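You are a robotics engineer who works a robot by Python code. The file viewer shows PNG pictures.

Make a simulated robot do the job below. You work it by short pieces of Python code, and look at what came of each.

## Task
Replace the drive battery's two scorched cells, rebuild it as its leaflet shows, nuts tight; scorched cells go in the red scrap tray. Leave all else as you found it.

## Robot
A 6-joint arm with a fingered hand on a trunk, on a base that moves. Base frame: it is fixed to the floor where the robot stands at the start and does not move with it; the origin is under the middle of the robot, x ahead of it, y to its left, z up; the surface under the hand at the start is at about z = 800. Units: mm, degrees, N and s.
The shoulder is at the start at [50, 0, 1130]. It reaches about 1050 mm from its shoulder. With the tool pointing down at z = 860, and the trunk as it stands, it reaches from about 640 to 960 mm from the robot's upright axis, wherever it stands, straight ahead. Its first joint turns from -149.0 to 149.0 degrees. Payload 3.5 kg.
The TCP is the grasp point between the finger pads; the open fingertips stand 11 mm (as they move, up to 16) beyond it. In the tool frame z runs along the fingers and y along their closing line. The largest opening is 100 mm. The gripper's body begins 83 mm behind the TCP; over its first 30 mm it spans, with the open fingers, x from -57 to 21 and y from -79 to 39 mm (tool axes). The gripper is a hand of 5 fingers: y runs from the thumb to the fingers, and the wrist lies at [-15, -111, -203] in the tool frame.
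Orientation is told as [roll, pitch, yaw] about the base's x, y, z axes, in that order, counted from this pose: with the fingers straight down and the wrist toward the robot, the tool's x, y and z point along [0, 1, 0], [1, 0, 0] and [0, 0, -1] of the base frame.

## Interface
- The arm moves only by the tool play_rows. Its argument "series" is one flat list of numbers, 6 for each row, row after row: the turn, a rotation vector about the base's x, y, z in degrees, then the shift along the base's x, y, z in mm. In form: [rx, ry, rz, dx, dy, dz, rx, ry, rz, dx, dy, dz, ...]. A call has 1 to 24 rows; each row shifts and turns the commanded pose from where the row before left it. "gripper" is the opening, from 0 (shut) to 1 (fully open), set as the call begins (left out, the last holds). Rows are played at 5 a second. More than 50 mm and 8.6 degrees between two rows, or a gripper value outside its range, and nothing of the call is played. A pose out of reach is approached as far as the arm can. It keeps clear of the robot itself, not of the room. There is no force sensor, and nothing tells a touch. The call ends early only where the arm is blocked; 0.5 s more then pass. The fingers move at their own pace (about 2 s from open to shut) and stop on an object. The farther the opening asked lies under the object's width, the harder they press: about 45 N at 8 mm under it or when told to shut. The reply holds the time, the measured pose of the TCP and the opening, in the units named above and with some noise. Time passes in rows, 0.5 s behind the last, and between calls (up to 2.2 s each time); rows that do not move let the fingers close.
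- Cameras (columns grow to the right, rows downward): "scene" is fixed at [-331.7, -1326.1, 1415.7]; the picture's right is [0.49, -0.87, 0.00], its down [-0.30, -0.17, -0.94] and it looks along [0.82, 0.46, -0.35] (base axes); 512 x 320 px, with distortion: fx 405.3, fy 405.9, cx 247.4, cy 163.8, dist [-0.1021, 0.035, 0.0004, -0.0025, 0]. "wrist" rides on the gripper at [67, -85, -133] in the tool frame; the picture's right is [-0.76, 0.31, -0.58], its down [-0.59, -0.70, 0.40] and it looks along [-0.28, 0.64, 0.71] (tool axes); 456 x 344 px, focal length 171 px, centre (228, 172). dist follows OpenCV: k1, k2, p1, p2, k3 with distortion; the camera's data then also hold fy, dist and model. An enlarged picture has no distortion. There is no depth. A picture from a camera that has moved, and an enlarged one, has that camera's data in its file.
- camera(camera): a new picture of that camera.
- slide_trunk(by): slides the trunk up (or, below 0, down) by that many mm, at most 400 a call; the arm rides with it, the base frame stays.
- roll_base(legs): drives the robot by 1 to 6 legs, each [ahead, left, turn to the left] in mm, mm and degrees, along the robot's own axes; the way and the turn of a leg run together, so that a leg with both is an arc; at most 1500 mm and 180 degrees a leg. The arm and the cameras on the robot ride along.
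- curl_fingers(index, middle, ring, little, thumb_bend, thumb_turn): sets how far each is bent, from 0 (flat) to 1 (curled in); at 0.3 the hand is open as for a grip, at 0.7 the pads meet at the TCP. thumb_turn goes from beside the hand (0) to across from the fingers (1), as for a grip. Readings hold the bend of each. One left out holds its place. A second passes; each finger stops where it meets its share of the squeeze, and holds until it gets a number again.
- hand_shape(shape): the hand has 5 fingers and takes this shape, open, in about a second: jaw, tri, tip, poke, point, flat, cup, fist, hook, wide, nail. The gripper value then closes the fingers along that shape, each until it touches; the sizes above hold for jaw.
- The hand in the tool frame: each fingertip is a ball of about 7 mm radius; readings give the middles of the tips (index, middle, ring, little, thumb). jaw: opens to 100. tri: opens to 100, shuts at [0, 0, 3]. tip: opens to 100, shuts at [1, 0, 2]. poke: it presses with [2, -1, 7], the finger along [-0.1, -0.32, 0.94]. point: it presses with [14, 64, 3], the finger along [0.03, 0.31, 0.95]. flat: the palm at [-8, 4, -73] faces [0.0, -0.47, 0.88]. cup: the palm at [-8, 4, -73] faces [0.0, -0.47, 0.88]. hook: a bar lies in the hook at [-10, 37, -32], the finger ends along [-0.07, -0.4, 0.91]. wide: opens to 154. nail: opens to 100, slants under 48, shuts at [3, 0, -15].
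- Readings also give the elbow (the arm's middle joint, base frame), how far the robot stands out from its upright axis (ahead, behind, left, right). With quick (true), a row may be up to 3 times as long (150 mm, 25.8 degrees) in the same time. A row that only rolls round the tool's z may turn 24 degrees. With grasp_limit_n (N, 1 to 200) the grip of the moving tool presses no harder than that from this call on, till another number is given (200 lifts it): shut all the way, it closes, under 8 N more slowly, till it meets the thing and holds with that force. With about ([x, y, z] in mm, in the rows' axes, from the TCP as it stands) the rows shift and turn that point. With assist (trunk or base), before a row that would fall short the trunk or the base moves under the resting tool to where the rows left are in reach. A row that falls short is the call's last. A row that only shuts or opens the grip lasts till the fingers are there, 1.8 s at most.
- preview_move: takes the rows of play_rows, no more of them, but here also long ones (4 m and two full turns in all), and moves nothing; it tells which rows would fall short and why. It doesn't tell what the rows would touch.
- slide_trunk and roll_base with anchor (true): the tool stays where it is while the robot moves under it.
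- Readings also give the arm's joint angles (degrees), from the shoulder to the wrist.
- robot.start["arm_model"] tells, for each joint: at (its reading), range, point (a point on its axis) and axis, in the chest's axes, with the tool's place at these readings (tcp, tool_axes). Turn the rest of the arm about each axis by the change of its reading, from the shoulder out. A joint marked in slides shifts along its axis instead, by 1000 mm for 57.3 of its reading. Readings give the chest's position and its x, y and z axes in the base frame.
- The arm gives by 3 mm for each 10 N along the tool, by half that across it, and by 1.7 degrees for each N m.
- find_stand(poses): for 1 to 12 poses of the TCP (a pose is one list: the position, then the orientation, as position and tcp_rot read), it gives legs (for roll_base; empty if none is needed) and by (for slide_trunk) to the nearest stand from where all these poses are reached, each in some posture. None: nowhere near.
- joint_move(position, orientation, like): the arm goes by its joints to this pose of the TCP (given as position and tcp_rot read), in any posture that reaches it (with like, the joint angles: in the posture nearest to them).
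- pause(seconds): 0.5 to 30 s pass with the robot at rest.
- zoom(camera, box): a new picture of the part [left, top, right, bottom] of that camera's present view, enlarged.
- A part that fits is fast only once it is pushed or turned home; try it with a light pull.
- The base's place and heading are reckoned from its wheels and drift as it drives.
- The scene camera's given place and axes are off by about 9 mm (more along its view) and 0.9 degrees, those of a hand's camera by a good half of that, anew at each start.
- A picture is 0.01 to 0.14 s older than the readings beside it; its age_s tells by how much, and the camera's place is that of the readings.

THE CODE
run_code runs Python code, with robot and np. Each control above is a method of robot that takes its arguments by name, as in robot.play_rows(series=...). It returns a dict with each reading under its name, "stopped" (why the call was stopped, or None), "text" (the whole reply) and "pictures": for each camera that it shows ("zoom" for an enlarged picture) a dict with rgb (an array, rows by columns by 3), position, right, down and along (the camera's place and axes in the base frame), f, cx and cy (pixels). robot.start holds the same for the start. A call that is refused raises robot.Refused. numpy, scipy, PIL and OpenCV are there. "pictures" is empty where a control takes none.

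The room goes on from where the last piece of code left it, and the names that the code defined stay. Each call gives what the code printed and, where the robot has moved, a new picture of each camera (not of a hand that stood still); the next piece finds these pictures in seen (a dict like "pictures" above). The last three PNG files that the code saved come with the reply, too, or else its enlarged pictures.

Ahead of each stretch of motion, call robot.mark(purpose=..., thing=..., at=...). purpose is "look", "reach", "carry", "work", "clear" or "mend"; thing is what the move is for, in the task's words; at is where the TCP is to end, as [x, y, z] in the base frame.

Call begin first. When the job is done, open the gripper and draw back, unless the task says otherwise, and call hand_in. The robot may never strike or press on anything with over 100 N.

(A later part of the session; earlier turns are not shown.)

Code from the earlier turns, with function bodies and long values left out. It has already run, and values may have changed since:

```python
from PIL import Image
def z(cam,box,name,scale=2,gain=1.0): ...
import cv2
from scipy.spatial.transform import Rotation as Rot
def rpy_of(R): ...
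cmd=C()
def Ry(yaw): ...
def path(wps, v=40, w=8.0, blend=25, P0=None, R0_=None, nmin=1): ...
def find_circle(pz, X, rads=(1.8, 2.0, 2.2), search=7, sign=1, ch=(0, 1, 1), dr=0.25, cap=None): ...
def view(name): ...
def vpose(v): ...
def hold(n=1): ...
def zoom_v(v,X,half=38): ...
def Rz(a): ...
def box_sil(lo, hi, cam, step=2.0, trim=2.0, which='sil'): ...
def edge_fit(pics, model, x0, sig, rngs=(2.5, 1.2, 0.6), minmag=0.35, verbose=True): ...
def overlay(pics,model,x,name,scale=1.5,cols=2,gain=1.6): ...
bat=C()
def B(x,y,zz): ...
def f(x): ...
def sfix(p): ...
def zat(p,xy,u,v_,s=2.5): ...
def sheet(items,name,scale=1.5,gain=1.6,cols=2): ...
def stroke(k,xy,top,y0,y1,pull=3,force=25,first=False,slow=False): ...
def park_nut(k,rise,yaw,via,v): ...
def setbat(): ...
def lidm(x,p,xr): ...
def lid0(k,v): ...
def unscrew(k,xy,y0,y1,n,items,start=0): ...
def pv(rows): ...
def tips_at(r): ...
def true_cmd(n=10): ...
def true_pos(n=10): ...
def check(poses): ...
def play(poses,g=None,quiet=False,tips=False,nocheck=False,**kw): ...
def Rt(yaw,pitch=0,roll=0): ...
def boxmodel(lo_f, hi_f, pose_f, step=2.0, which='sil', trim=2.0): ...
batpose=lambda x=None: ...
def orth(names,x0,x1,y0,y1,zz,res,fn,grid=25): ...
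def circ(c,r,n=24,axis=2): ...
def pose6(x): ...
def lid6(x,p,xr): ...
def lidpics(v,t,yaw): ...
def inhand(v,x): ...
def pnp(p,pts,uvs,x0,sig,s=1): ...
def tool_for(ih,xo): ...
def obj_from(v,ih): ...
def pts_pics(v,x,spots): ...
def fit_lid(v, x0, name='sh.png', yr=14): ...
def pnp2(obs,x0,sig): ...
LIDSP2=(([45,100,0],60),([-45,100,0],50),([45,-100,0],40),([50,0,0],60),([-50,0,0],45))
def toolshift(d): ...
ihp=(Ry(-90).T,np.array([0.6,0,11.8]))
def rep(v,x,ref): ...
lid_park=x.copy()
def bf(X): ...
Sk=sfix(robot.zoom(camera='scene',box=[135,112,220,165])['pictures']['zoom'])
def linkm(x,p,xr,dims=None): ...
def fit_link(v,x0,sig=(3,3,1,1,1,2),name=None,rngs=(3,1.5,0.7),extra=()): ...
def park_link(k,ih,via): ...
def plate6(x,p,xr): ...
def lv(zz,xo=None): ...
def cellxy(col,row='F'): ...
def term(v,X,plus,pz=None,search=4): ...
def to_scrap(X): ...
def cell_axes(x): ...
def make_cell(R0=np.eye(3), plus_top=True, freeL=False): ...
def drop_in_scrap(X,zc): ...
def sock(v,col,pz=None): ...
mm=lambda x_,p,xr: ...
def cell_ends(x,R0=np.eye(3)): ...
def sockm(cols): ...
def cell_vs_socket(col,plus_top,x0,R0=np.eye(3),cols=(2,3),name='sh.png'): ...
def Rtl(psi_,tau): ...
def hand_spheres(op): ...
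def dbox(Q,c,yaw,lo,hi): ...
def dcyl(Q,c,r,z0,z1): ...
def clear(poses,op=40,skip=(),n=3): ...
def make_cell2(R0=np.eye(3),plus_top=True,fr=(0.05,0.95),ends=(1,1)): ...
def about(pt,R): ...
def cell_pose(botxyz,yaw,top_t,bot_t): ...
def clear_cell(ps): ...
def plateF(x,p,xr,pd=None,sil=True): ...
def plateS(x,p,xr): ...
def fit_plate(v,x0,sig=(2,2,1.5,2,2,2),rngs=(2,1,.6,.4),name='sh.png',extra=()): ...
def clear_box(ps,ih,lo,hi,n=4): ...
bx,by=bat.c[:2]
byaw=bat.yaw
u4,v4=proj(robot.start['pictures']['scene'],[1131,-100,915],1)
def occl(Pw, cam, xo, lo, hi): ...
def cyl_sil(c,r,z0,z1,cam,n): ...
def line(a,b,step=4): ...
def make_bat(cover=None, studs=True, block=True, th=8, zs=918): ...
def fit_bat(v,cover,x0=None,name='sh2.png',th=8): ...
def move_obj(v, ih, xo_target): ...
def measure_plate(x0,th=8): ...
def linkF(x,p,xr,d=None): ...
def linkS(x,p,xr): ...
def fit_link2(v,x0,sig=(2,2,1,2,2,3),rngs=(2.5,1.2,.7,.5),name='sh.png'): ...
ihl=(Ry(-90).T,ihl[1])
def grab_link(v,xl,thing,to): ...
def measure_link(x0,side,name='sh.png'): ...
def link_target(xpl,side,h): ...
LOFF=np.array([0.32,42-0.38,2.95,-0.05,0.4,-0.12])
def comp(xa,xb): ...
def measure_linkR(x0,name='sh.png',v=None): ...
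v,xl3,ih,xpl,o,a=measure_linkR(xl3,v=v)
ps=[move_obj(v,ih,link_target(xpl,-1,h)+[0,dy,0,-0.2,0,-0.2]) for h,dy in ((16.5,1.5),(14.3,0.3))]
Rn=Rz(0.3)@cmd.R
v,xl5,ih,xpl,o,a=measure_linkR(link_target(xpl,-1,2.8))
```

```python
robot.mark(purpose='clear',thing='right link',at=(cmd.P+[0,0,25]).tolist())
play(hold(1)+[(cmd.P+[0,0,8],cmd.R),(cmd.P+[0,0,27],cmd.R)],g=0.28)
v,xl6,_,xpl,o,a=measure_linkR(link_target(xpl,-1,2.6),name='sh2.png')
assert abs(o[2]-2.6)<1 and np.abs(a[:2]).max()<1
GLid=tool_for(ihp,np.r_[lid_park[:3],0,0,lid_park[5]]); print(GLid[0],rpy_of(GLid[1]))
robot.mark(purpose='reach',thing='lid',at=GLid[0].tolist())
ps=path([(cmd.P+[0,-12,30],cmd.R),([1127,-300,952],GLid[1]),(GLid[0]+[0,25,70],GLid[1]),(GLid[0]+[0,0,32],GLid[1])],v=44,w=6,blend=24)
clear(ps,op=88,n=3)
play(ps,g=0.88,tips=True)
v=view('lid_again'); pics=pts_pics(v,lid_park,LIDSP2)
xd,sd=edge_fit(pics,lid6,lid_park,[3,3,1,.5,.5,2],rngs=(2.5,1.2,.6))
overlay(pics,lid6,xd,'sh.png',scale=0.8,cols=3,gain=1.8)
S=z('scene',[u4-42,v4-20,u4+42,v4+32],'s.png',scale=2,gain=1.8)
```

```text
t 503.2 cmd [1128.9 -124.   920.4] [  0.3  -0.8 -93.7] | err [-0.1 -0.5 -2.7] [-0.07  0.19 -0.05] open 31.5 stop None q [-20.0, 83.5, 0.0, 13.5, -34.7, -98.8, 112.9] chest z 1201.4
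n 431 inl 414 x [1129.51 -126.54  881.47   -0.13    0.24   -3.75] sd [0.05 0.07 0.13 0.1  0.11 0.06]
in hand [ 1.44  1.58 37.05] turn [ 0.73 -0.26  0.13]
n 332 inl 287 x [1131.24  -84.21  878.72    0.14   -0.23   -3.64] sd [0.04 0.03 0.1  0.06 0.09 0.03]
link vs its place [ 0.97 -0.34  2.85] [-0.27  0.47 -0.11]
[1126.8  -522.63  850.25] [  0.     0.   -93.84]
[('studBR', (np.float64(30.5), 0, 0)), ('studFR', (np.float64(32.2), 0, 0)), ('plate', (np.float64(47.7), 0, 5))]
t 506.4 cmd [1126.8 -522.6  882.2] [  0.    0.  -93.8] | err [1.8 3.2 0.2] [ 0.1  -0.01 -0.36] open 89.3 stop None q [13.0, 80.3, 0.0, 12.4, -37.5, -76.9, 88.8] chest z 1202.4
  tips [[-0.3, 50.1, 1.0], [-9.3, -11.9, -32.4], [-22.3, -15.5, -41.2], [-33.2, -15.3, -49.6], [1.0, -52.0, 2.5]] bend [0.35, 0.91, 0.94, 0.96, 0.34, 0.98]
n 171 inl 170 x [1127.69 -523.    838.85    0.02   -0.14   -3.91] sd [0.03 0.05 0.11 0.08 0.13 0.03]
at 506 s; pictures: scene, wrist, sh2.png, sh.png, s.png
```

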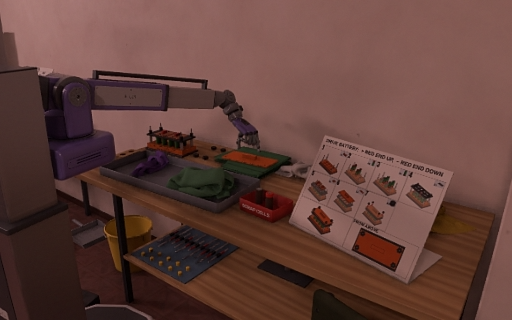

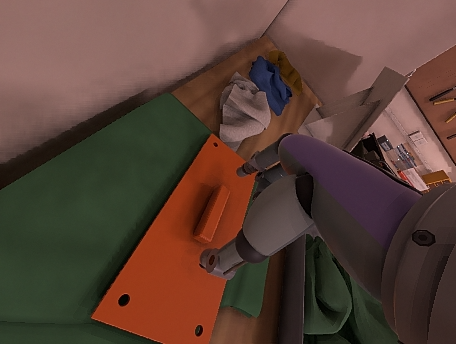

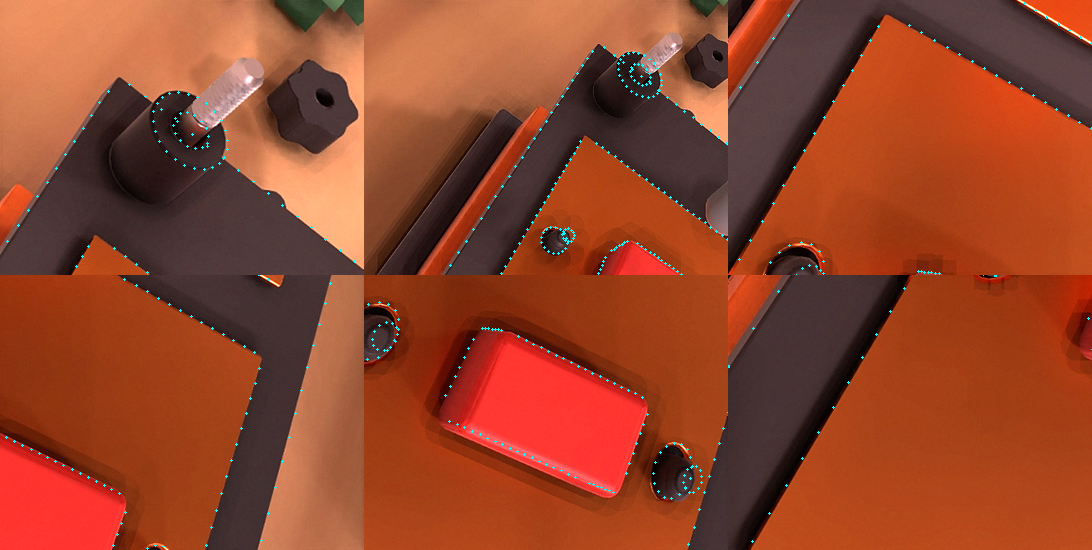

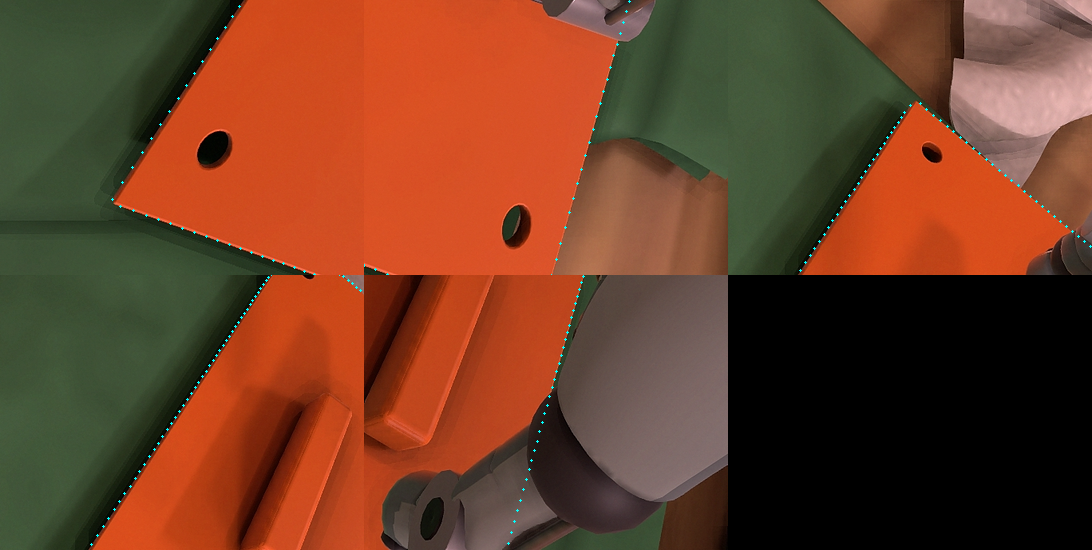

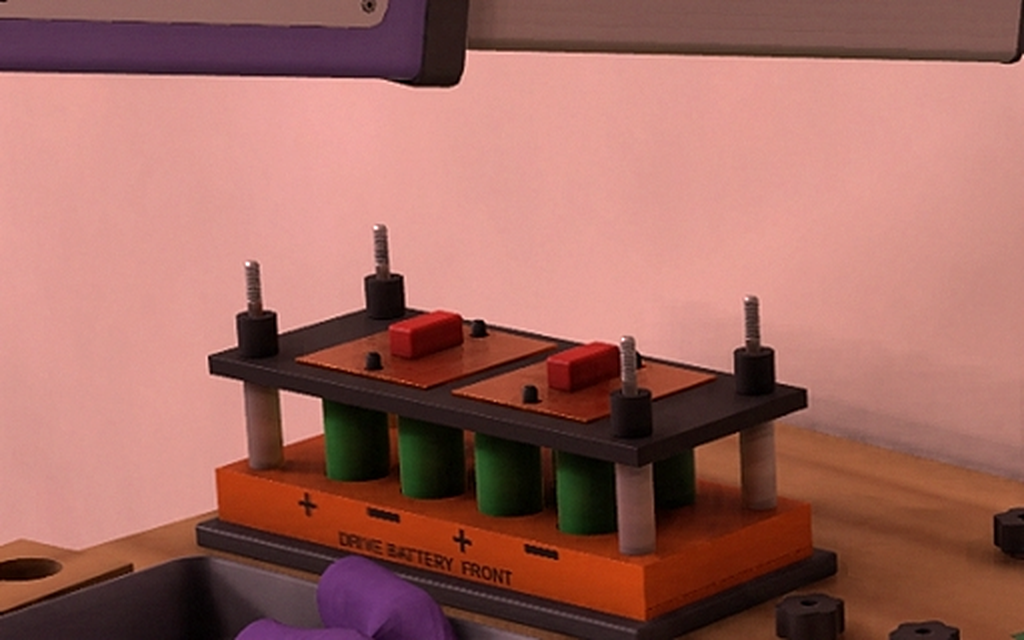

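```python
def warp_to(src,dst):
    H,W=np.asarray(dst['rgb']).shape[:2]; uu,vv_=np.meshgrid(np.arange(W)+0.5,np.arange(H)+0.5)
    d=np.array(dst['along'])+((uu-dst['cx'])/dst['f'])[...,None]*np.array(dst['right'])+((vv_-dst['cy'])/dst['f'])[...,None]*np.array(dst['down'])
    w=d@np.array(src['along']); mu=src['cx']+src['f']*(d@np.array(src['right']))/w-0.5; mv=src['cy']+src['f']*(d@np.array(src['down']))/w-0.5
    return cv2.remap(np.asarray(src['rgb']),mu.astype('float32'),mv.astype('float32'),cv2.INTER_CUBIC)
def rawS(p): return p
print(np.array(Sk['position']),np.array(S['position']))
Sn=sfix(S) if np.linalg.norm(np.array(Sk['position'])-np.array(S['position']))>1e-3 else S
A=warp_to(Sk,Sn); Bn=np.asarray(S['rgb'])
im=np.concatenate([A[100:260,90:420],Bn[100:260,90:420]],0).astype(float)*1.9
Image.fromarray(np.clip(im,0,255).astype('uint8')).resize((990,960),Image.LANCZOS).save('cmp.png')
LI=dict(hx=50,hy=115,th=5.7,rh=4.0,a=8,b=35,h=16)
def lidF(x,p,xr,d=None):
    d=d or LI; R,t=pose6(xr); cam=R.T@(p['position']-t); L=[]
    P,T=box_sil([-50,-115,-5.7],[50,115,0],cam,step=3.5); L.append((P*[d['hx']/50,d['hy']/115,d['th']/5.7],T))
    for sx in(-36,36):
        for sy in(-100,100): L.append(circ([sx,sy,0],d['rh'],20))
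    P=np.concatenate([l[0] for l in L]); T=np.concatenate([l[1] for l in L]); R,t=pose6(x); return P@R.T+t,T@R.T
def lidS(x,p,xr): return lidF(x[:6],p,xr[:6],dict(zip(['hx','hy','th','rh'],x[6:])))
ph=pts_pics(v,xd,(([36,100,0],24),([-36,100,0],24),([36,-100,0],18)))
xs_,sd=edge_fit(pics+ph,lidS,np.r_[xd,50,115,5.7,4],[2,2,1,.3,.3,1,.5,.5,.3,.5],rngs=(1.2,.7,.5),minmag=0.25)
overlay(ph+pics[:1],lidS,xs_,'sh.png',scale=1.2,cols=2,gain=1.8)
```

```text
[ -332.3  -1334.13  1418.4 ] [ -331.7 -1326.1  1415.7]
n 311 inl 300 x [1127.67 -522.96  838.95    0.04   -0.24   -3.9    50.    114.94    5.86
    3.85] sd [0.04 0.04 0.09 0.06 0.09 0.02 0.05 0.05 0.28 0.02]
at 506 s; pictures: cmp.png, sh.png
```

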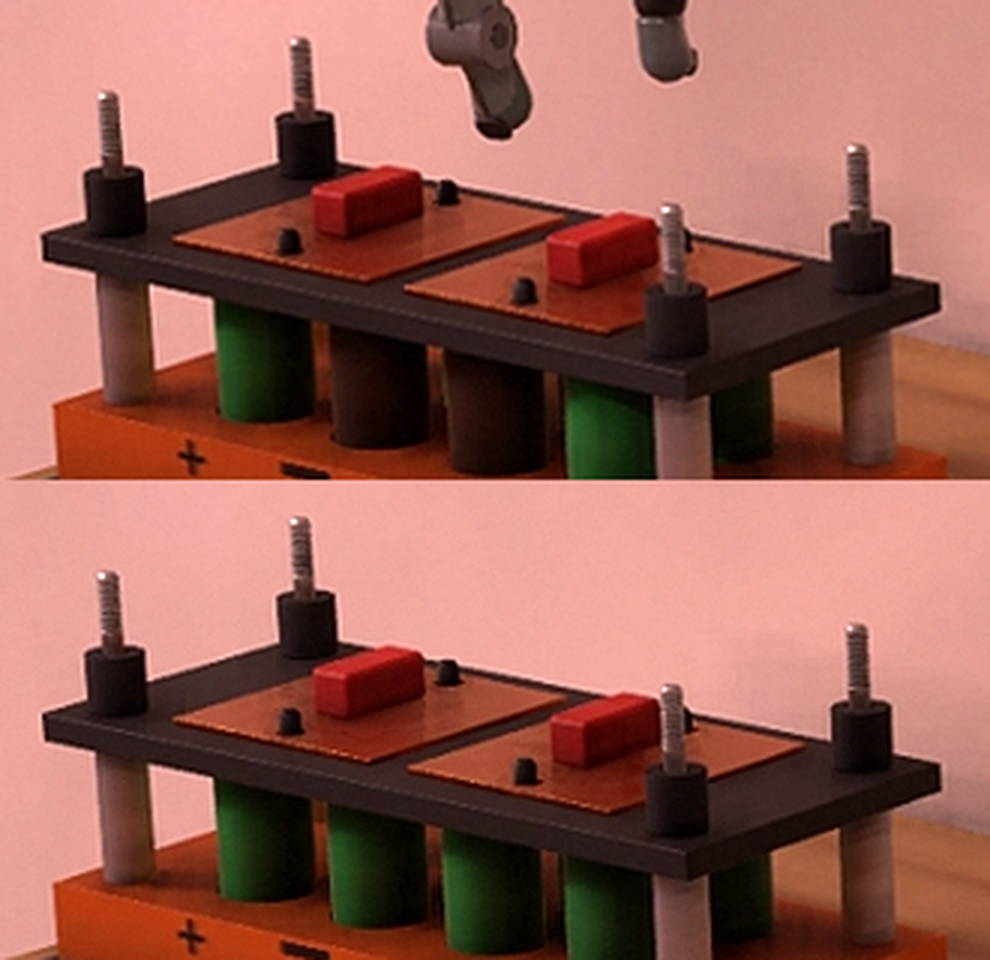

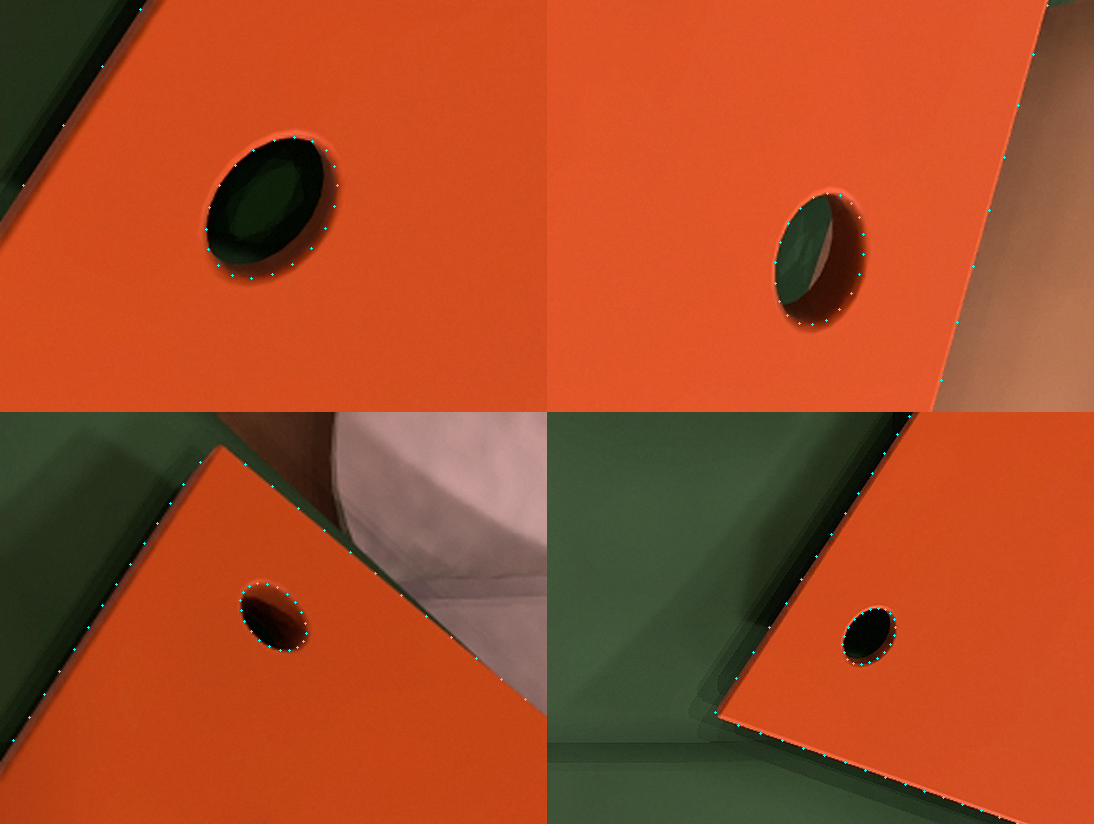

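```python
LI=dict(hx=50,hy=115,th=5.85,rh=3.85); xd=xs_[:6].copy()
LDP=(([36,100,0],30),([-36,100,0],30),([36,-100,0],24),([50,30,0],50),([-50,40,0],40),([48,-50,0],40))
def fit_lid2(v,x0,sig=(2,2,1.5,2,3,2),rngs=(2.5,1.2,.7,.5),name='sh.png'):
    pics=pts_pics(v,x0,LDP); x,sd=edge_fit(pics,lidF,x0,sig,rngs=rngs,minmag=0.25)
    if name: overlay(pics,lidF,x,name,scale=0.8,cols=3,gain=1.8)
    return x
ihd=(Ry(-90).T,np.array([0.2,-1.0,11.8]))
Gd=tool_for(ihd,np.r_[xd[:3],0,0,xd[5]]); print(Gd[0],vpose(v)[0])
Pt=Gd[0]+[-0.5,-0.8,-0.3]
play([(Pt+[0,0,d],Gd[1]) for d in (20,8,2,0)],tips=True)
v=view('lid_grip2'); xd=fit_lid2(v,xd,sig=(2,2,1,.4,.4,1)); ih=rep(v,xd,ihd)
```

```text
[1127.4  -523.94  850.75] [1127.74 -520.72  882.27]
t 507.5 cmd [1126.9 -524.7  850.4] [  0.    0.  -93.9] | err [ 0.3 -0.8 -0. ] [ 0.1  -0.01 -0.3 ] open 89.3 stop None q [13.3, 77.8, 0.0, 12.8, -37.9, -74.6, 90.0] chest z 1202.4
  tips [[-0.3, 50.1, 1.0], [-9.3, -11.9, -32.4], [-22.3, -15.5, -41.2], [-33.2, -15.3, -49.6], [1.0, -52.0, 2.5]] bend [0.35, 0.91, 0.94, 0.96, 0.34, 0.98]
n 187 inl 182 x [1127.43 -522.67  838.56    0.11   -0.4    -3.92] sd [0.04 0.07 0.09 0.09 0.13 0.03]
in hand [ 0.02 -2.03 11.97] turn [-0.01  0.42 -0.18]
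at 508 s; pictures: scene, wrist, sh.png
```

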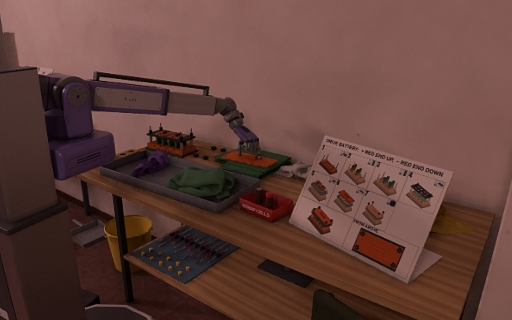

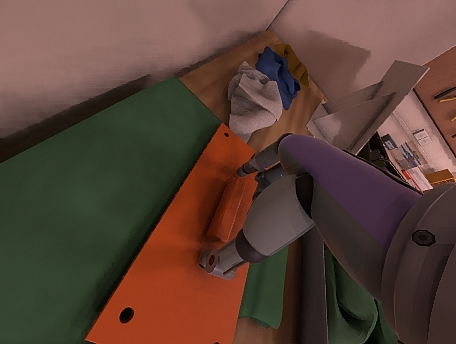

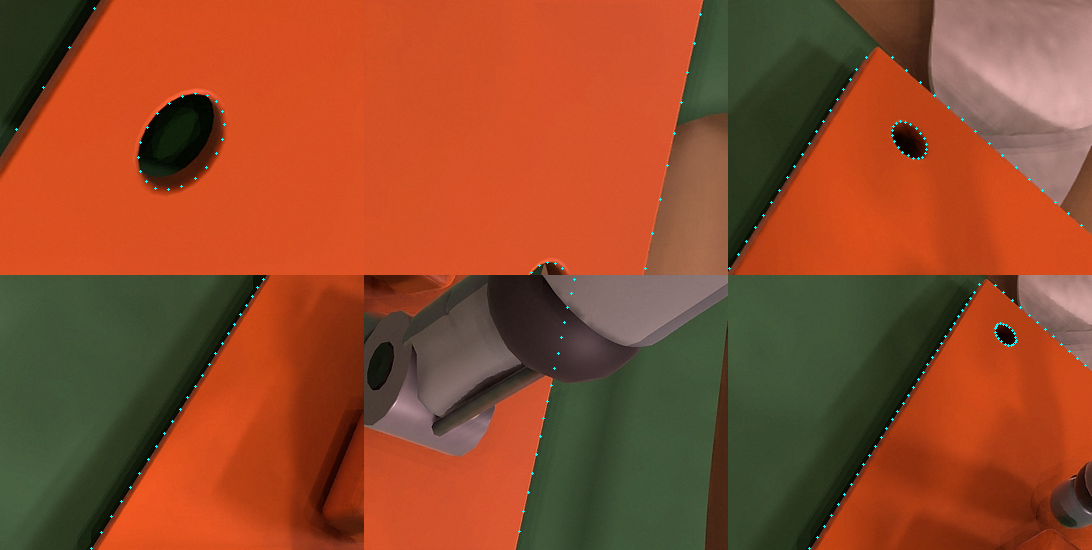

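```python
play(hold(4),g=0,grasp_limit_n=20,tips=True)
robot.mark(purpose='carry',thing='lid onto the four studs',at=[1131.3,-84.2,913.6])
play([(cmd.P+[0,0,d],cmd.R) for d in (3,11,26)],tips=True)
v=view('lid_up2'); v['load']=1
xd2=fit_lid2(v,obj_from(v,ih),sig=(2,3,2,4,6,3),rngs=(5,3,1.5,.6)); ih=rep(v,xd2,ihd)
```

```text
t 510.5 cmd [1126.9 -524.7  850.4] [  0.    0.  -93.9] | err [ 0.3 -0.8  0.5] [ 0.51  0.06 -0.2 ] open 63.0 stop None q [13.4, 77.9, 0.0, 12.8, -37.6, -74.7, 89.8] chest z 1202.4
  tips [[0.0, 35.8, 4.4], [-7.7, -15.8, -46.6], [-23.1, -19.9, -53.3], [-31.8, -16.4, -62.1], [0.3, -43.8, 2.5]] bend [0.46, 1.0, 1.0, 1.0, 0.43, 1.0]
t 511.5 cmd [1126.9 -524.7  876.4] [  0.    0.  -93.9] | err [ 0.7  0.2 -0. ] [ 0.1  -0.01 -0.2 ] open 62.9 stop None q [13.3, 79.9, 0.0, 12.5, -37.6, -76.3, 88.8] chest z 1202.4
  tips [[0.4, 35.2, 3.1], [-7.9, -16.3, -48.3], [-22.7, -20.5, -54.6], [-31.9, -17.3, -62.5], [0.2, -43.6, 3.5]] bend [0.46, 1.0, 1.0, 1.0, 0.43, 1.0]
n 183 inl 178 x [1126.76 -520.14  864.2    -0.83   -0.23   -4.06] sd [0.04 0.07 0.11 0.1  0.16 0.03]
in hand [-0.26 -4.12 12.3 ] turn [-0.96  0.3   0.01]
at 512 s; pictures: scene, wrist, sh.png
```

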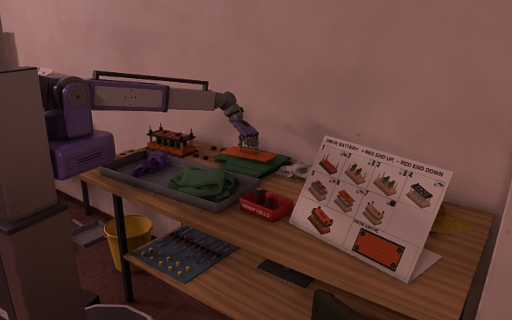

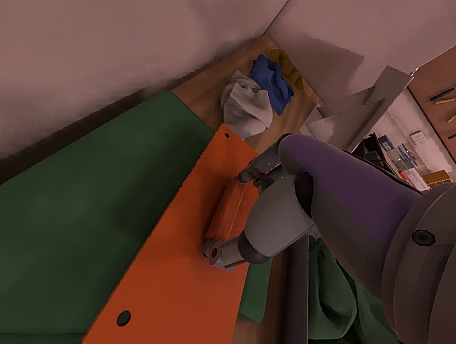

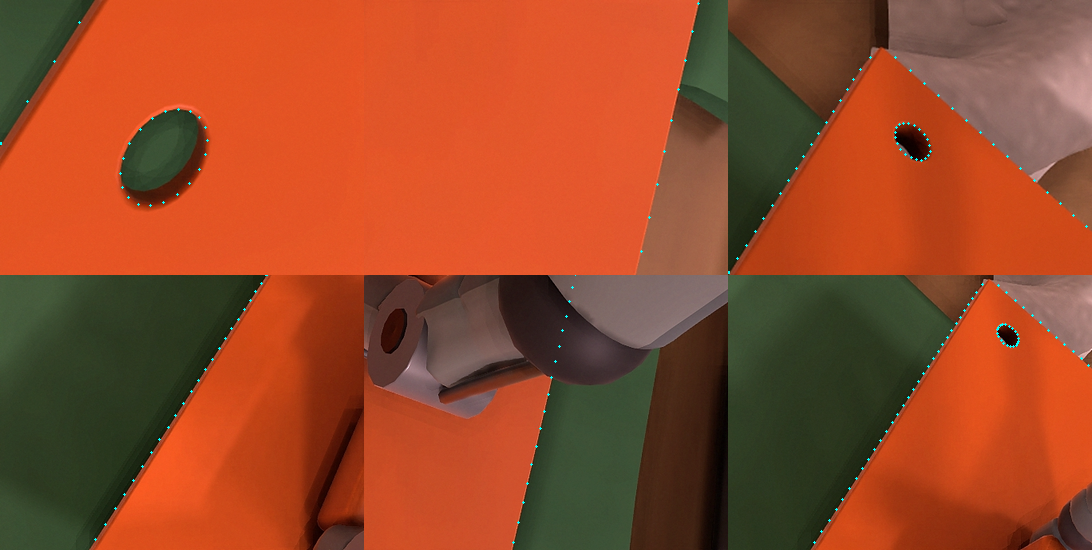

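```python
wps=[tool_for(ih,w) for w in ([1127,-505,915,0,0,-4],[1128,-400,948,0,0,-3.8],[bx,by-22,948,0,0,byaw],[bx,by,941,0,0,byaw],[bx,by,932,0,0,byaw])]
ps=path(wps,v=32,w=6,blend=16)
clear_box(ps,ih,[-50,-115,-6],[50,115,0]); print(len(ps))
play(ps,tips=True)
v=view('lid_hover'); v['load']=1
xd3=fit_lid2(v,obj_from(v,ih),sig=(2,3,2,4,6,3),rngs=(5,3,1.5,.6)); ih=rep(v,xd3,ihd)
S=z('scene',[u4-42,v4-26,u4+42,v4+26],'s.png',scale=2,gain=1.8)
Image.fromarray(np.clip(np.asarray(v['pic']['rgb'])*1.7,0,255).astype('uint8')).resize((1140,860),Image.LANCZOS).save('w.png')
```

```text
[('studBR', (8.6, 16)), ('studBL', (8.6, 16)), ('studFR', (8.7, 16)), ('studFL', (8.7, 16))]
17
t 516.1 cmd [1131.4  -88.5  944.2] [ -0.3   1.  -93.5] | err [-0.9 -0.9 -0.7] [-0.06  0.11 -0.09] open 61.6 stop None q [-22.1, 85.8, 0.0, 14.2, -32.5, -101.4, 113.4] chest z 1202.4
  tips [[0.4, 35.2, 3.1], [-7.9, -16.3, -48.3], [-22.7, -20.5, -54.6], [-31.9, -17.3, -62.5], [-1.1, -44.6, 4.3]] bend [0.46, 1.0, 1.0, 1.0, 0.43, 1.0]
n 180 inl 175 x [1129.59  -84.6   931.38   -0.43    0.58   -2.64] sd [0.04 0.08 0.11 0.11 0.16 0.03]
in hand [-0.86 -3.91 12.41] turn [-1.4  -0.11 -0.97]
at 516 s; pictures: scene, wrist, sh.png, s.png, w.png
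```

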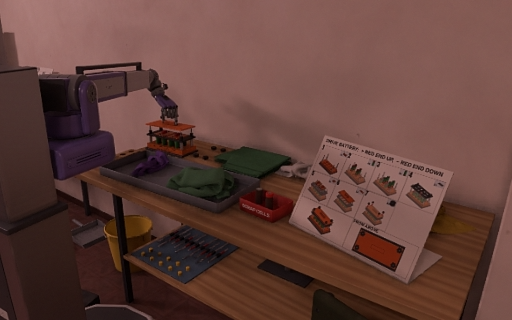

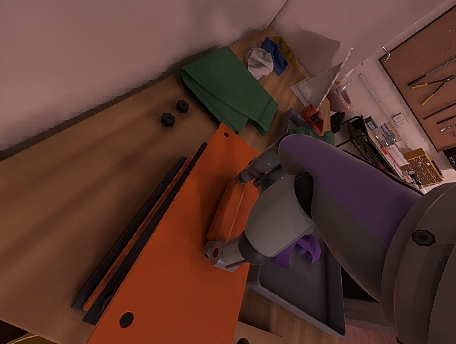

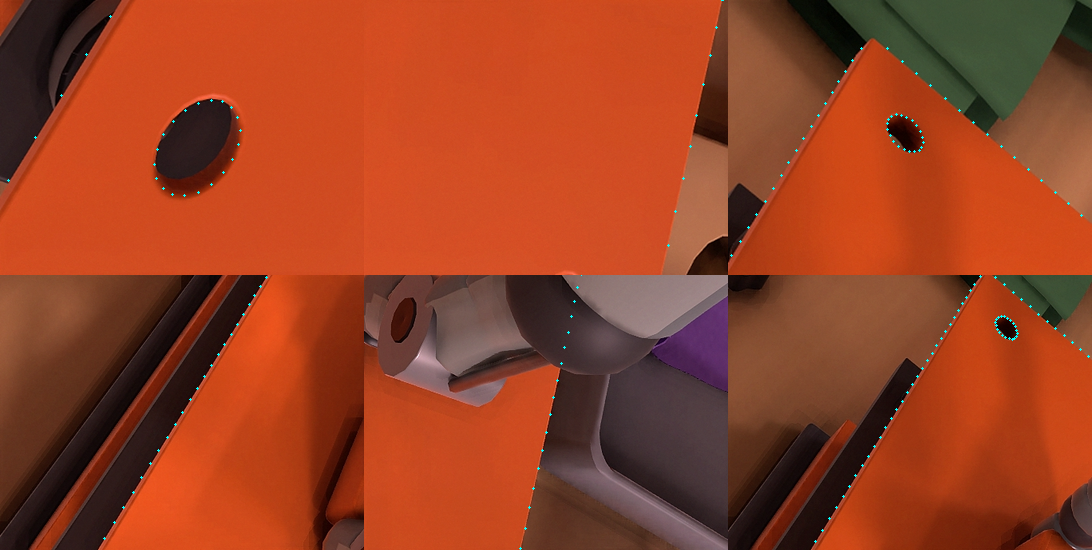

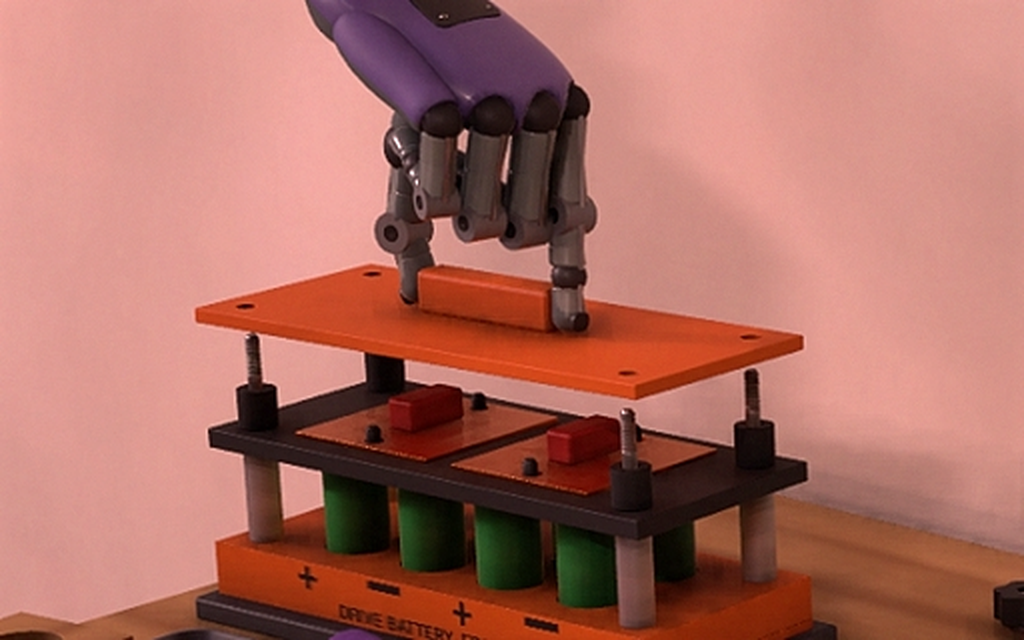

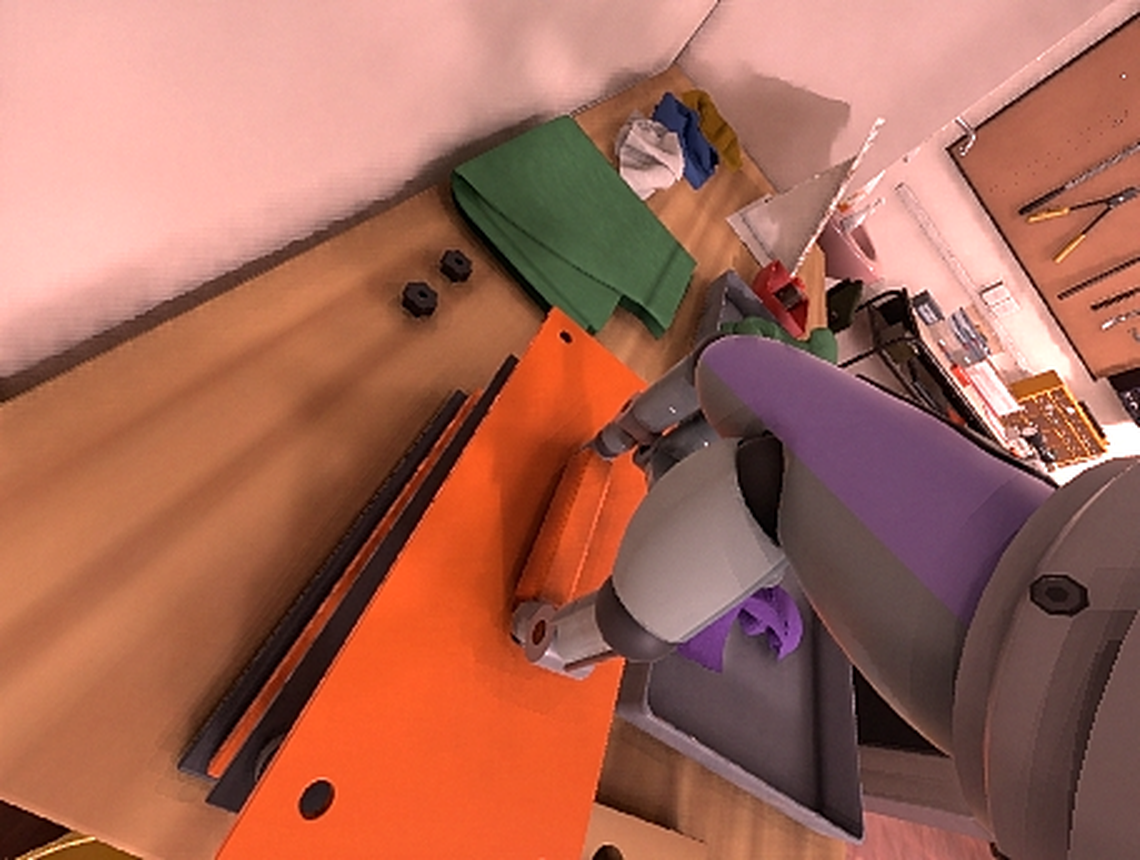

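```python
def measure_lid(x0,v=None,S=None,name='sh.png'):
    if v is None: v=view('lid_m'); v['load']=1
    x=fit_lid2(v,x0,sig=(2,2,1.5,3,4,2),rngs=(3,1.5,.8,.5),name=None); ih=rep(v,x,ihd)
    def pm(xx,p,xr):
        P,T=plateF(xx,p,xr); Pr,_=plateF(xr,p,xr); k=~occl(Pr,p['position'],x,[-51,-116,-7],[51,116,1]); return P[k],T[k]
    xp0=np.r_[bat.c[:2]+[0.2,0],879.5,0.05,-0.15,bat.yaw]
    pics=[zoom_v(v,B(*q),half=h) for q,h in (((45,108,880),22),((45,-108,880),20),((50,50,880),40),((50,-50,880),45))]
    xp,sd=edge_fit(pics,pm,xp0,[2,2,.6,.15,.15,.5],rngs=(2.5,1.2,.6,.4),minmag=0.25)
    def off(x,xb):
        R,t=pose6(x); Rb,tb=pose6(xb); a=t+R@[0,0,-5.85]; return Rb.T@(a-tb), Rot.from_matrix(Rb.T@R).as_euler('xyz',degrees=True)
    o,a=off(x,xp); lat=Rz(-bat.yaw)@[0.647,-0.762,0]
    if S is None: S=z('scene',[u4-42,v4-26,u4+42,v4+26],'s.png',scale=2,gain=1.8)
    Sf=sfix(S)
    def pms(xx,p,xr):
        P,T=plateF(xx,p,xr); Pr,_=plateF(xr,p,xr); k=~occl(Pr,p['position'],x,[-52,-117,-8],[52,117,2]); k&=np.arange(len(P))<len(P)-160; return P[k],T[k]
    xs,_=edge_fit([Sf],pms,xp0+[-1,-1,1,0,0,0],[1,1,2,.3,.3,.3],rngs=(2,1,.6),minmag=0.25,verbose=False)
    xq,_=edge_fit([Sf],lidF,x+(xs-xp)*[1,1,1,0,0,0],[1,1,2,1,1,1],rngs=(2,1,.6),minmag=0.25,verbose=False)
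    o2,a2=off(xq,xs)
    print('wrist: lid bottom vs plate',o,a,'lateral',round(o@lat,2),'| scene lateral',round(o2@lat,2),o2,a2)
    if name: overlay(pics,lambda _,p,__:(np.r_[pm(xp,p,xp)[0],lidF(x,p,x)[0]],None),None,name,scale=1.0,cols=2,gain=2.2)
    return v,x,ih,xp,o,a
v,xd3,ih,xpl,o,a=measure_lid(xd3,v,S)
```

```text
n 177 inl 173 x [1129.59  -84.56  931.37   -0.45    0.6    -2.63] sd [0.04 0.08 0.11 0.11 0.16 0.03]
in hand [-0.86 -3.94 12.41] turn [-1.43 -0.14 -0.97]
n 65 inl 65 x [1130.69  -83.7   880.14   -0.     -0.18   -3.62] sd [0.05 0.13 0.31 0.14 0.15 0.03]
wrist: lid bottom vs plate [-0.96 -0.98 45.39] [-0.45  0.78  0.98] lateral 0.04 | scene lateral -0.56 [-1.02 -0.2  45.36] [-0.71  1.28  0.75]
at 516 s; pictures: sh.png
```

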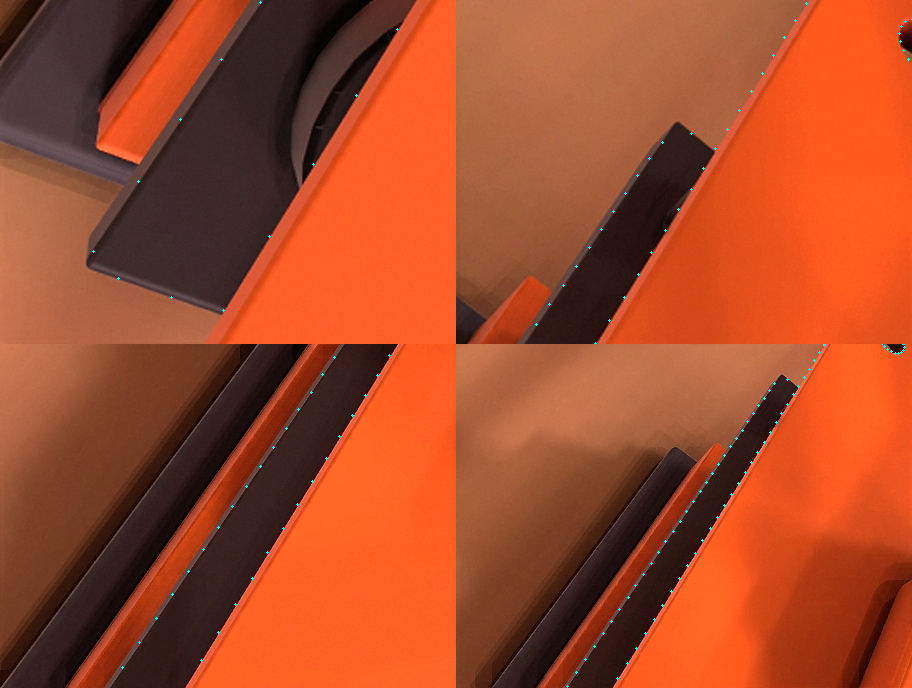

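```python
def plateTop(x,p,xr):
    L=[line([49.7,-115,0],[49.7,115,0],3),line([-50,114.85,0],[50,114.85,0],1.5),line([-50,-114.85,0],[50,-114.85,0],1.5)]
    R,t=pose6(x); return np.concatenate([l[0] for l in L])@R.T+t,np.concatenate([l[1] for l in L])@R.T
def measure_lid(x0,v=None,S=None,name='sh.png'):
    if v is None: v=view('lid_m'); v['load']=1
    x=fit_lid2(v,x0,sig=(2,2,1.5,3,4,2),rngs=(3,1.5,.8,.5),name=None); ih=rep(v,x,ihd)
    def pm(xx,p,xr):
        P,T=plateTop(xx,p,xr); Pr,_=plateTop(xr,p,xr); k=~occl(Pr,p['position'],x,[-51,-116,-7],[51,116,1]); return P[k],T[k]
    xp0=np.r_[bat.c[:2]+[0.2,0],879.5,0.05,-0.15,bat.yaw]
    pics=[zoom_v(v,B(*q),half=h) for q,h in (((45,108,880),22),((45,-108,880),20),((50,50,880),40),((50,-50,880),45))]
    xp,sd=edge_fit(pics,pm,xp0,[2,2,.6,.15,.15,.5],rngs=(2.5,1.2,.6,.4),minmag=0.25)
    def off(x,xb):
        R,t=pose6(x); Rb,tb=pose6(xb); a=t+R@[0,0,-5.85]; return Rb.T@(a-tb), Rot.from_matrix(Rb.T@R).as_euler('xyz',degrees=True)
    o,a=off(x,xp); lat=Rz(-bat.yaw)@[0.647,-0.762,0]
    if S is None: S=z('scene',[u4-42,v4-26,u4+42,v4+26],'s.png',scale=2,gain=1.8)
    Sf=sfix(S)
    def pms(xx,p,xr):
        P,T=plateF(xx,p,xr); Pr,_=plateF(xr,p,xr); k=~occl(Pr,p['position'],x,[-52,-117,-8],[52,117,2]); k&=np.arange(len(P))<len(P)-160; return P[k],T[k]
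    xs,_=edge_fit([Sf],pms,xp0+[-1,-1,1,0,0,0],[1,1,2,.3,.3,.3],rngs=(2,1,.6),minmag=0.25,verbose=False)
    xq,_=edge_fit([Sf],lidF,x+(xs-xp)*[1,1,1,0,0,0],[1,1,2,1,1,1],rngs=(2,1,.6),minmag=0.25,verbose=False)
    o2,a2=off(xq,xs)
    print('wrist: lid bottom vs plate',o,a,'lateral',round(o@lat,2),'| scene lateral',round(o2@lat,2),o2,a2)
    if name: overlay(pics,lambda _,p,__:(np.r_[pm(xp,p,xp)[0],lidF(x,p,x)[0]],None),None,name,scale=1.0,cols=2,gain=2.2)
    return v,x,ih,xp,o,a
v,xd3,ih,xpl,o,a=measure_lid(xd3,v,S,name=None)
tg=lambda h:comp(xpl,np.array([-0.15,0,h+5.85,0,-0.1,0.05]))
play([move_obj(v,ih,(tg(43)+xd3)/2),move_obj(v,ih,tg(41))])
v,xd4,ih,xpl,o,a=measure_lid(tg(41))
```

```text
n 177 inl 174 x [1129.6   -84.55  931.39   -0.44    0.59   -2.64] sd [0.04 0.08 0.11 0.11 0.16 0.03]
in hand [-0.85 -3.95 12.4 ] turn [-1.42 -0.12 -0.97]
n 96 inl 96 x [1131.64  -83.82  880.05    0.     -0.18   -3.62] sd [0.04 0.1  0.25 0.14 0.15 0.03]
wrist: lid bottom vs plate [-1.9  -0.91 45.49] [-0.44  0.76  0.98] lateral -0.66 | scene lateral -0.58 [-1.43 -0.57 45.5 ] [-0.71  1.29  0.72]
t 516.9 cmd [1132.9  -87.8  939.7] [  0.6   1.4 -94.4] | err [-0.6  0.3 -0.6] [0.1  0.25 0.23] open 61.6 stop None q [-22.0, 85.5, 0.0, 14.2, -32.2, -100.7, 114.5] chest z 1202.4
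n 181 inl 177 x [1132.07  -83.45  926.67    0.08   -0.71   -4.24] sd [0.04 0.08 0.11 0.11 0.16 0.03]
in hand [-0.04 -3.97 12.4 ] turn [-1.43  0.4   0.1 ]
n 87 inl 87 x [1131.3   -83.46  879.6     0.04   -0.16   -3.63] sd [0.04 0.16 0.28 0.14 0.15 0.03]
wrist: lid bottom vs plate [ 0.95  0.1  41.22] [ 0.04 -0.56 -0.61] lateral 0.59 | scene lateral 0.66 [ 1.51  0.54 40.97] [-0.31 -0.   -0.81]
at 517 s; pictures: scene, wrist, s.png, sh.png
```

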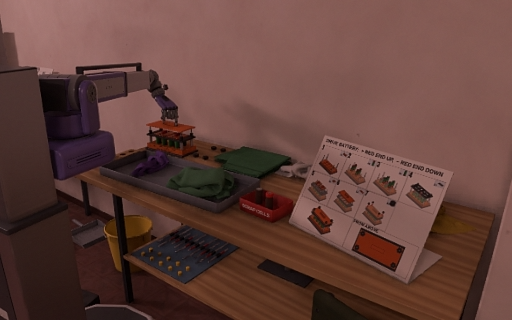

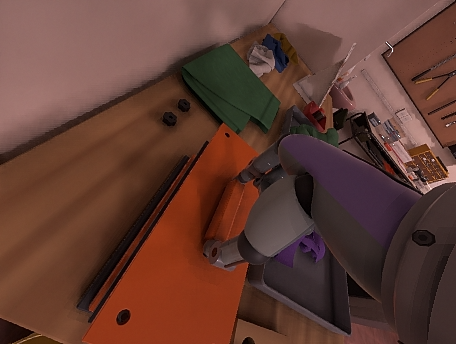

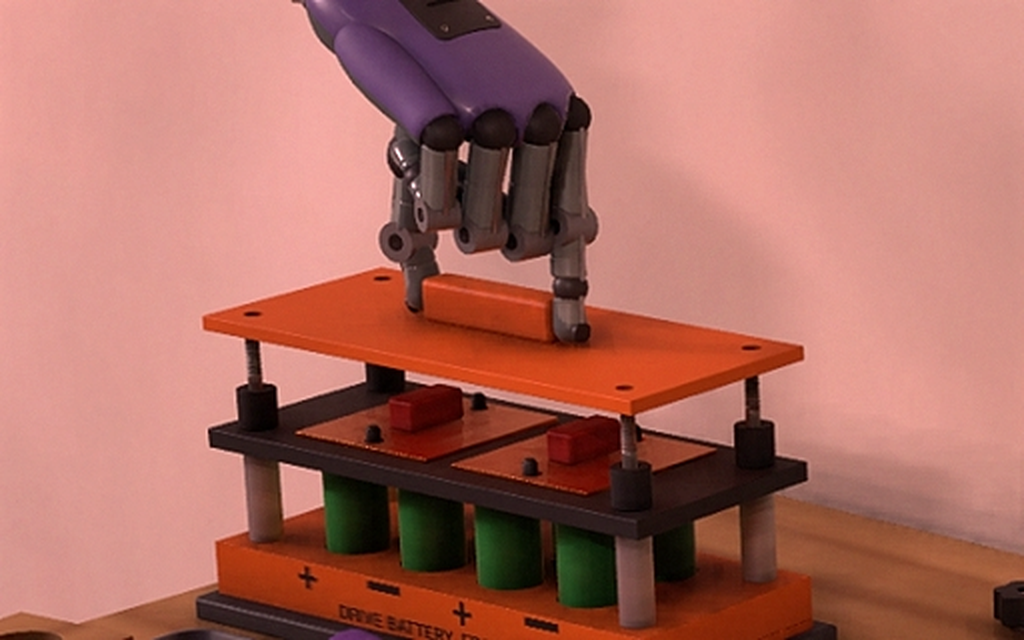

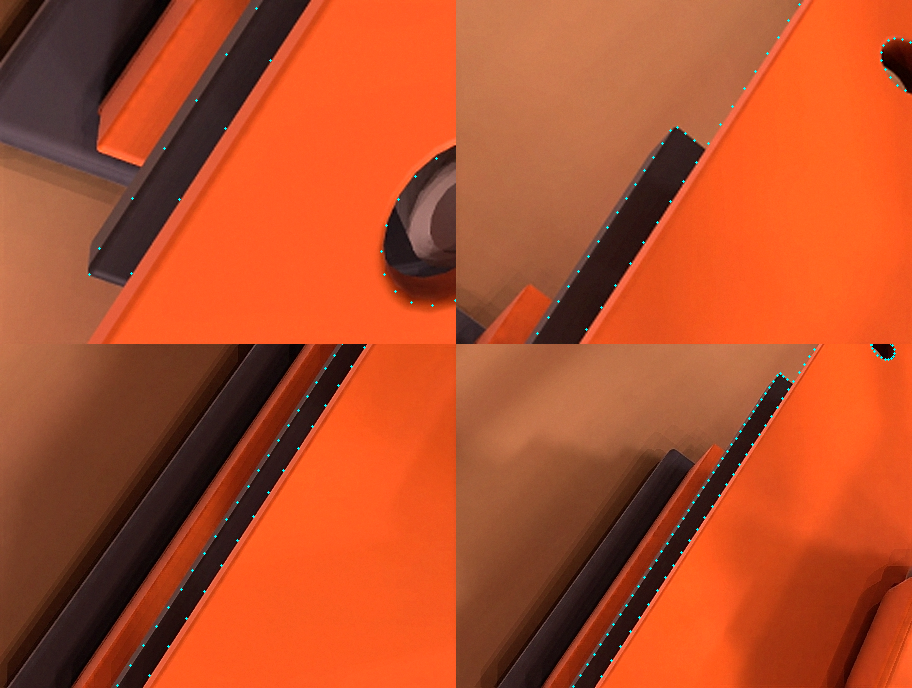

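```python
def stud_in_hole(v,x,k='BL',name='sh2.png'):
    sx,sy={'BL':(36,100),'BR':(36,-100),'FL':(-36,100),'FR':(-36,-100)}[k]
    R,t=pose6(x); hc=t+R@[sx,sy,0]; pz=zoom_v(v,hc,half=16)
    c,rr,sc=find_circle(pz,np.r_[hc[:2],918.0],rads=(1.8,2.0,2.2),search=3,ch=(0,1,1)); c2,rr2,sc2=find_circle(pz,np.r_[hc[:2],918.0],rads=(1.8,2.0,2.2),search=3,ch=(0,1,1),sign=-1)
    print('stud top',c,rr,sc,'|',c2,rr2,sc2,'hole',t+R@[sx,sy,-5.85])
    overlay([pz],lambda _,p,__:(np.r_[circ(hc,3.85,30)[0],circ(t+R@[sx,sy,-5.85],3.85,30)[0],circ(c,rr,12)[0]],None),None,name,scale=1.5,gain=2.5)
play([move_obj(v,ih,tg(40.3)+[0.1,0,0,0,0,-0.05])]+hold(0))
v,xd5,ih,xpl,o,a=measure_lid(tg(40.3),name=None); stud_in_hole(v,xd5)
```

```text
t 517.3 cmd [1132.1  -87.8  938.8] [  0.1   1.4 -93.8] | err [-0.7 -0.8 -0.4] [ 0.11 -0.2  -0.38] open 61.6 stop None q [-22.0, 85.5, 0.0, 14.1, -32.2, -100.7, 114.5] chest z 1202.4
n 180 inl 177 x [1131.28  -83.68  926.62    0.13   -0.76   -4.28] sd [0.04 0.08 0.11 0.11 0.17 0.03]
in hand [-0.03 -4.   12.35] turn [-1.41  0.46  0.1 ]
n 87 inl 87 x [1130.73  -83.87  879.62    0.04   -0.16   -3.66] sd [0.04 0.16 0.28 0.14 0.15 0.03]
wrist: lid bottom vs plate [ 0.72  0.26 41.15] [ 0.09 -0.61 -0.61] lateral 0.31 | scene lateral 0.2 [ 1.06  0.74 40.91] [-0.32  0.04 -0.79]
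stud top [1173.52   14.01  918.  ] 2.3999999999999986 5.302393996211471 | [1171.57   16.41  918.  ] 2.299999999999999 2.667493636500268 hole [1174.7    13.37  921.49]
at 517 s; pictures: scene, wrist, s.png, sh2.png
```

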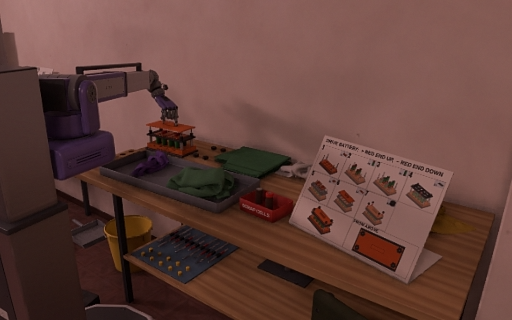

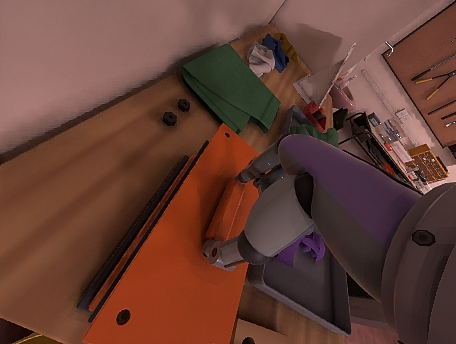

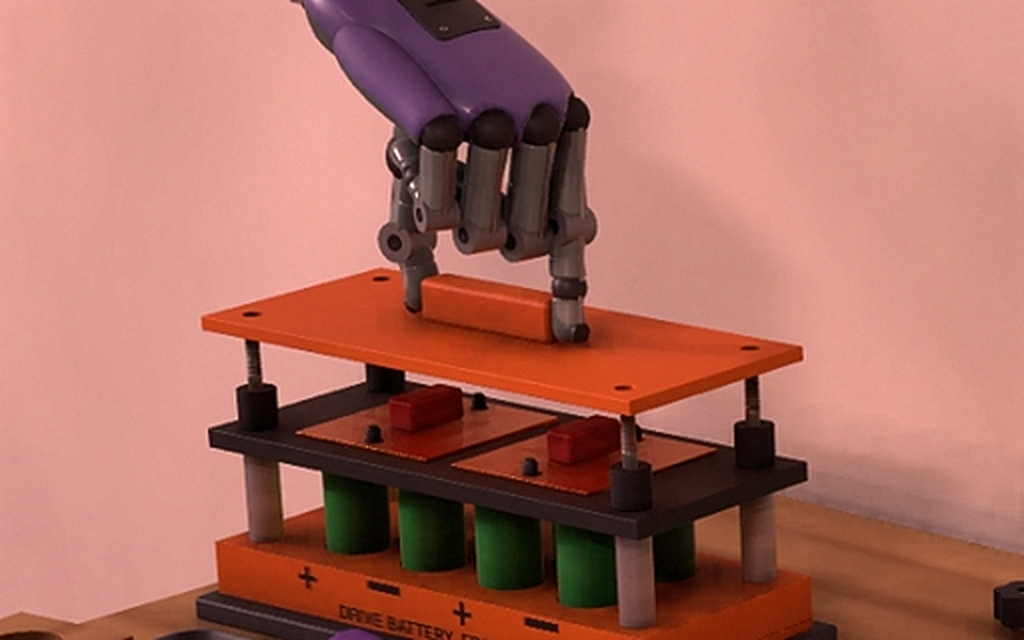

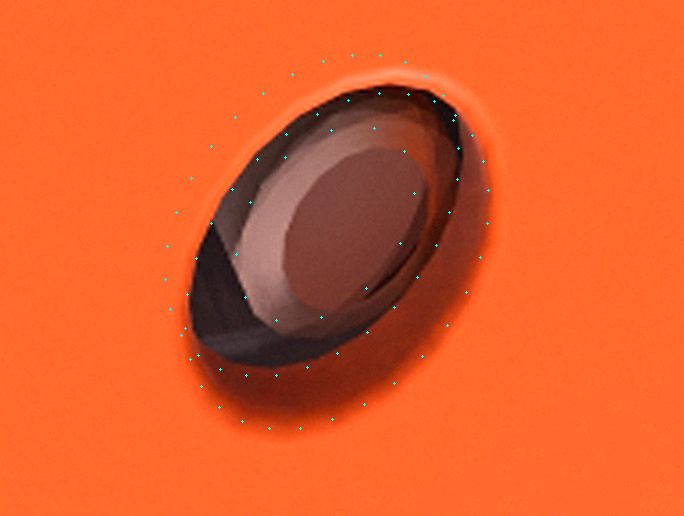

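```python
play([(cmd.P+[-0.3,-0.1,-0.9],Rz(0.55)@cmd.R)])
v,xd6,ih,xpl,o,a=measure_lid(xd5+[-0.5,0,-1,0,0,0.5],name=None); stud_in_hole(v,xd6)
```

```text
t 518.0 cmd [1131.8  -87.9  937.9] [  0.1   1.4 -93.3] | err [-0.2 -0.3 -1. ] [ 0.1  -0.3  -0.23] open 61.6 stop None q [-22.1, 85.4, 0.0, 14.1, -32.4, -100.3, 113.9] chest z 1202.4
n 181 inl 178 x [1131.3   -83.31  924.87    0.1    -0.72   -3.56] sd [0.04 0.08 0.11 0.1  0.15 0.03]
in hand [-0.03 -4.01 12.36] turn [-1.43  0.43  0.1 ]
n 87 inl 87 x [1131.36  -82.78  879.24    0.08   -0.14   -3.67] sd [0.04 0.12 0.28 0.14 0.15 0.03]
wrist: lid bottom vs plate [ 0.15 -0.47 39.78] [ 0.03 -0.59  0.11] lateral 0.44 | scene lateral 0.43 [ 0.57 -0.05 39.54] [-0.41  0.03 -0.14]
stud top [1173.54   14.91  918.  ] 2.1499999999999995 4.431327373603858 | [1171.74   12.51  918.  ] 1.6 3.1599733756413344 hole [1173.51   14.27  919.65]
at 518 s; pictures: scene, wrist, s.png, sh2.png
```

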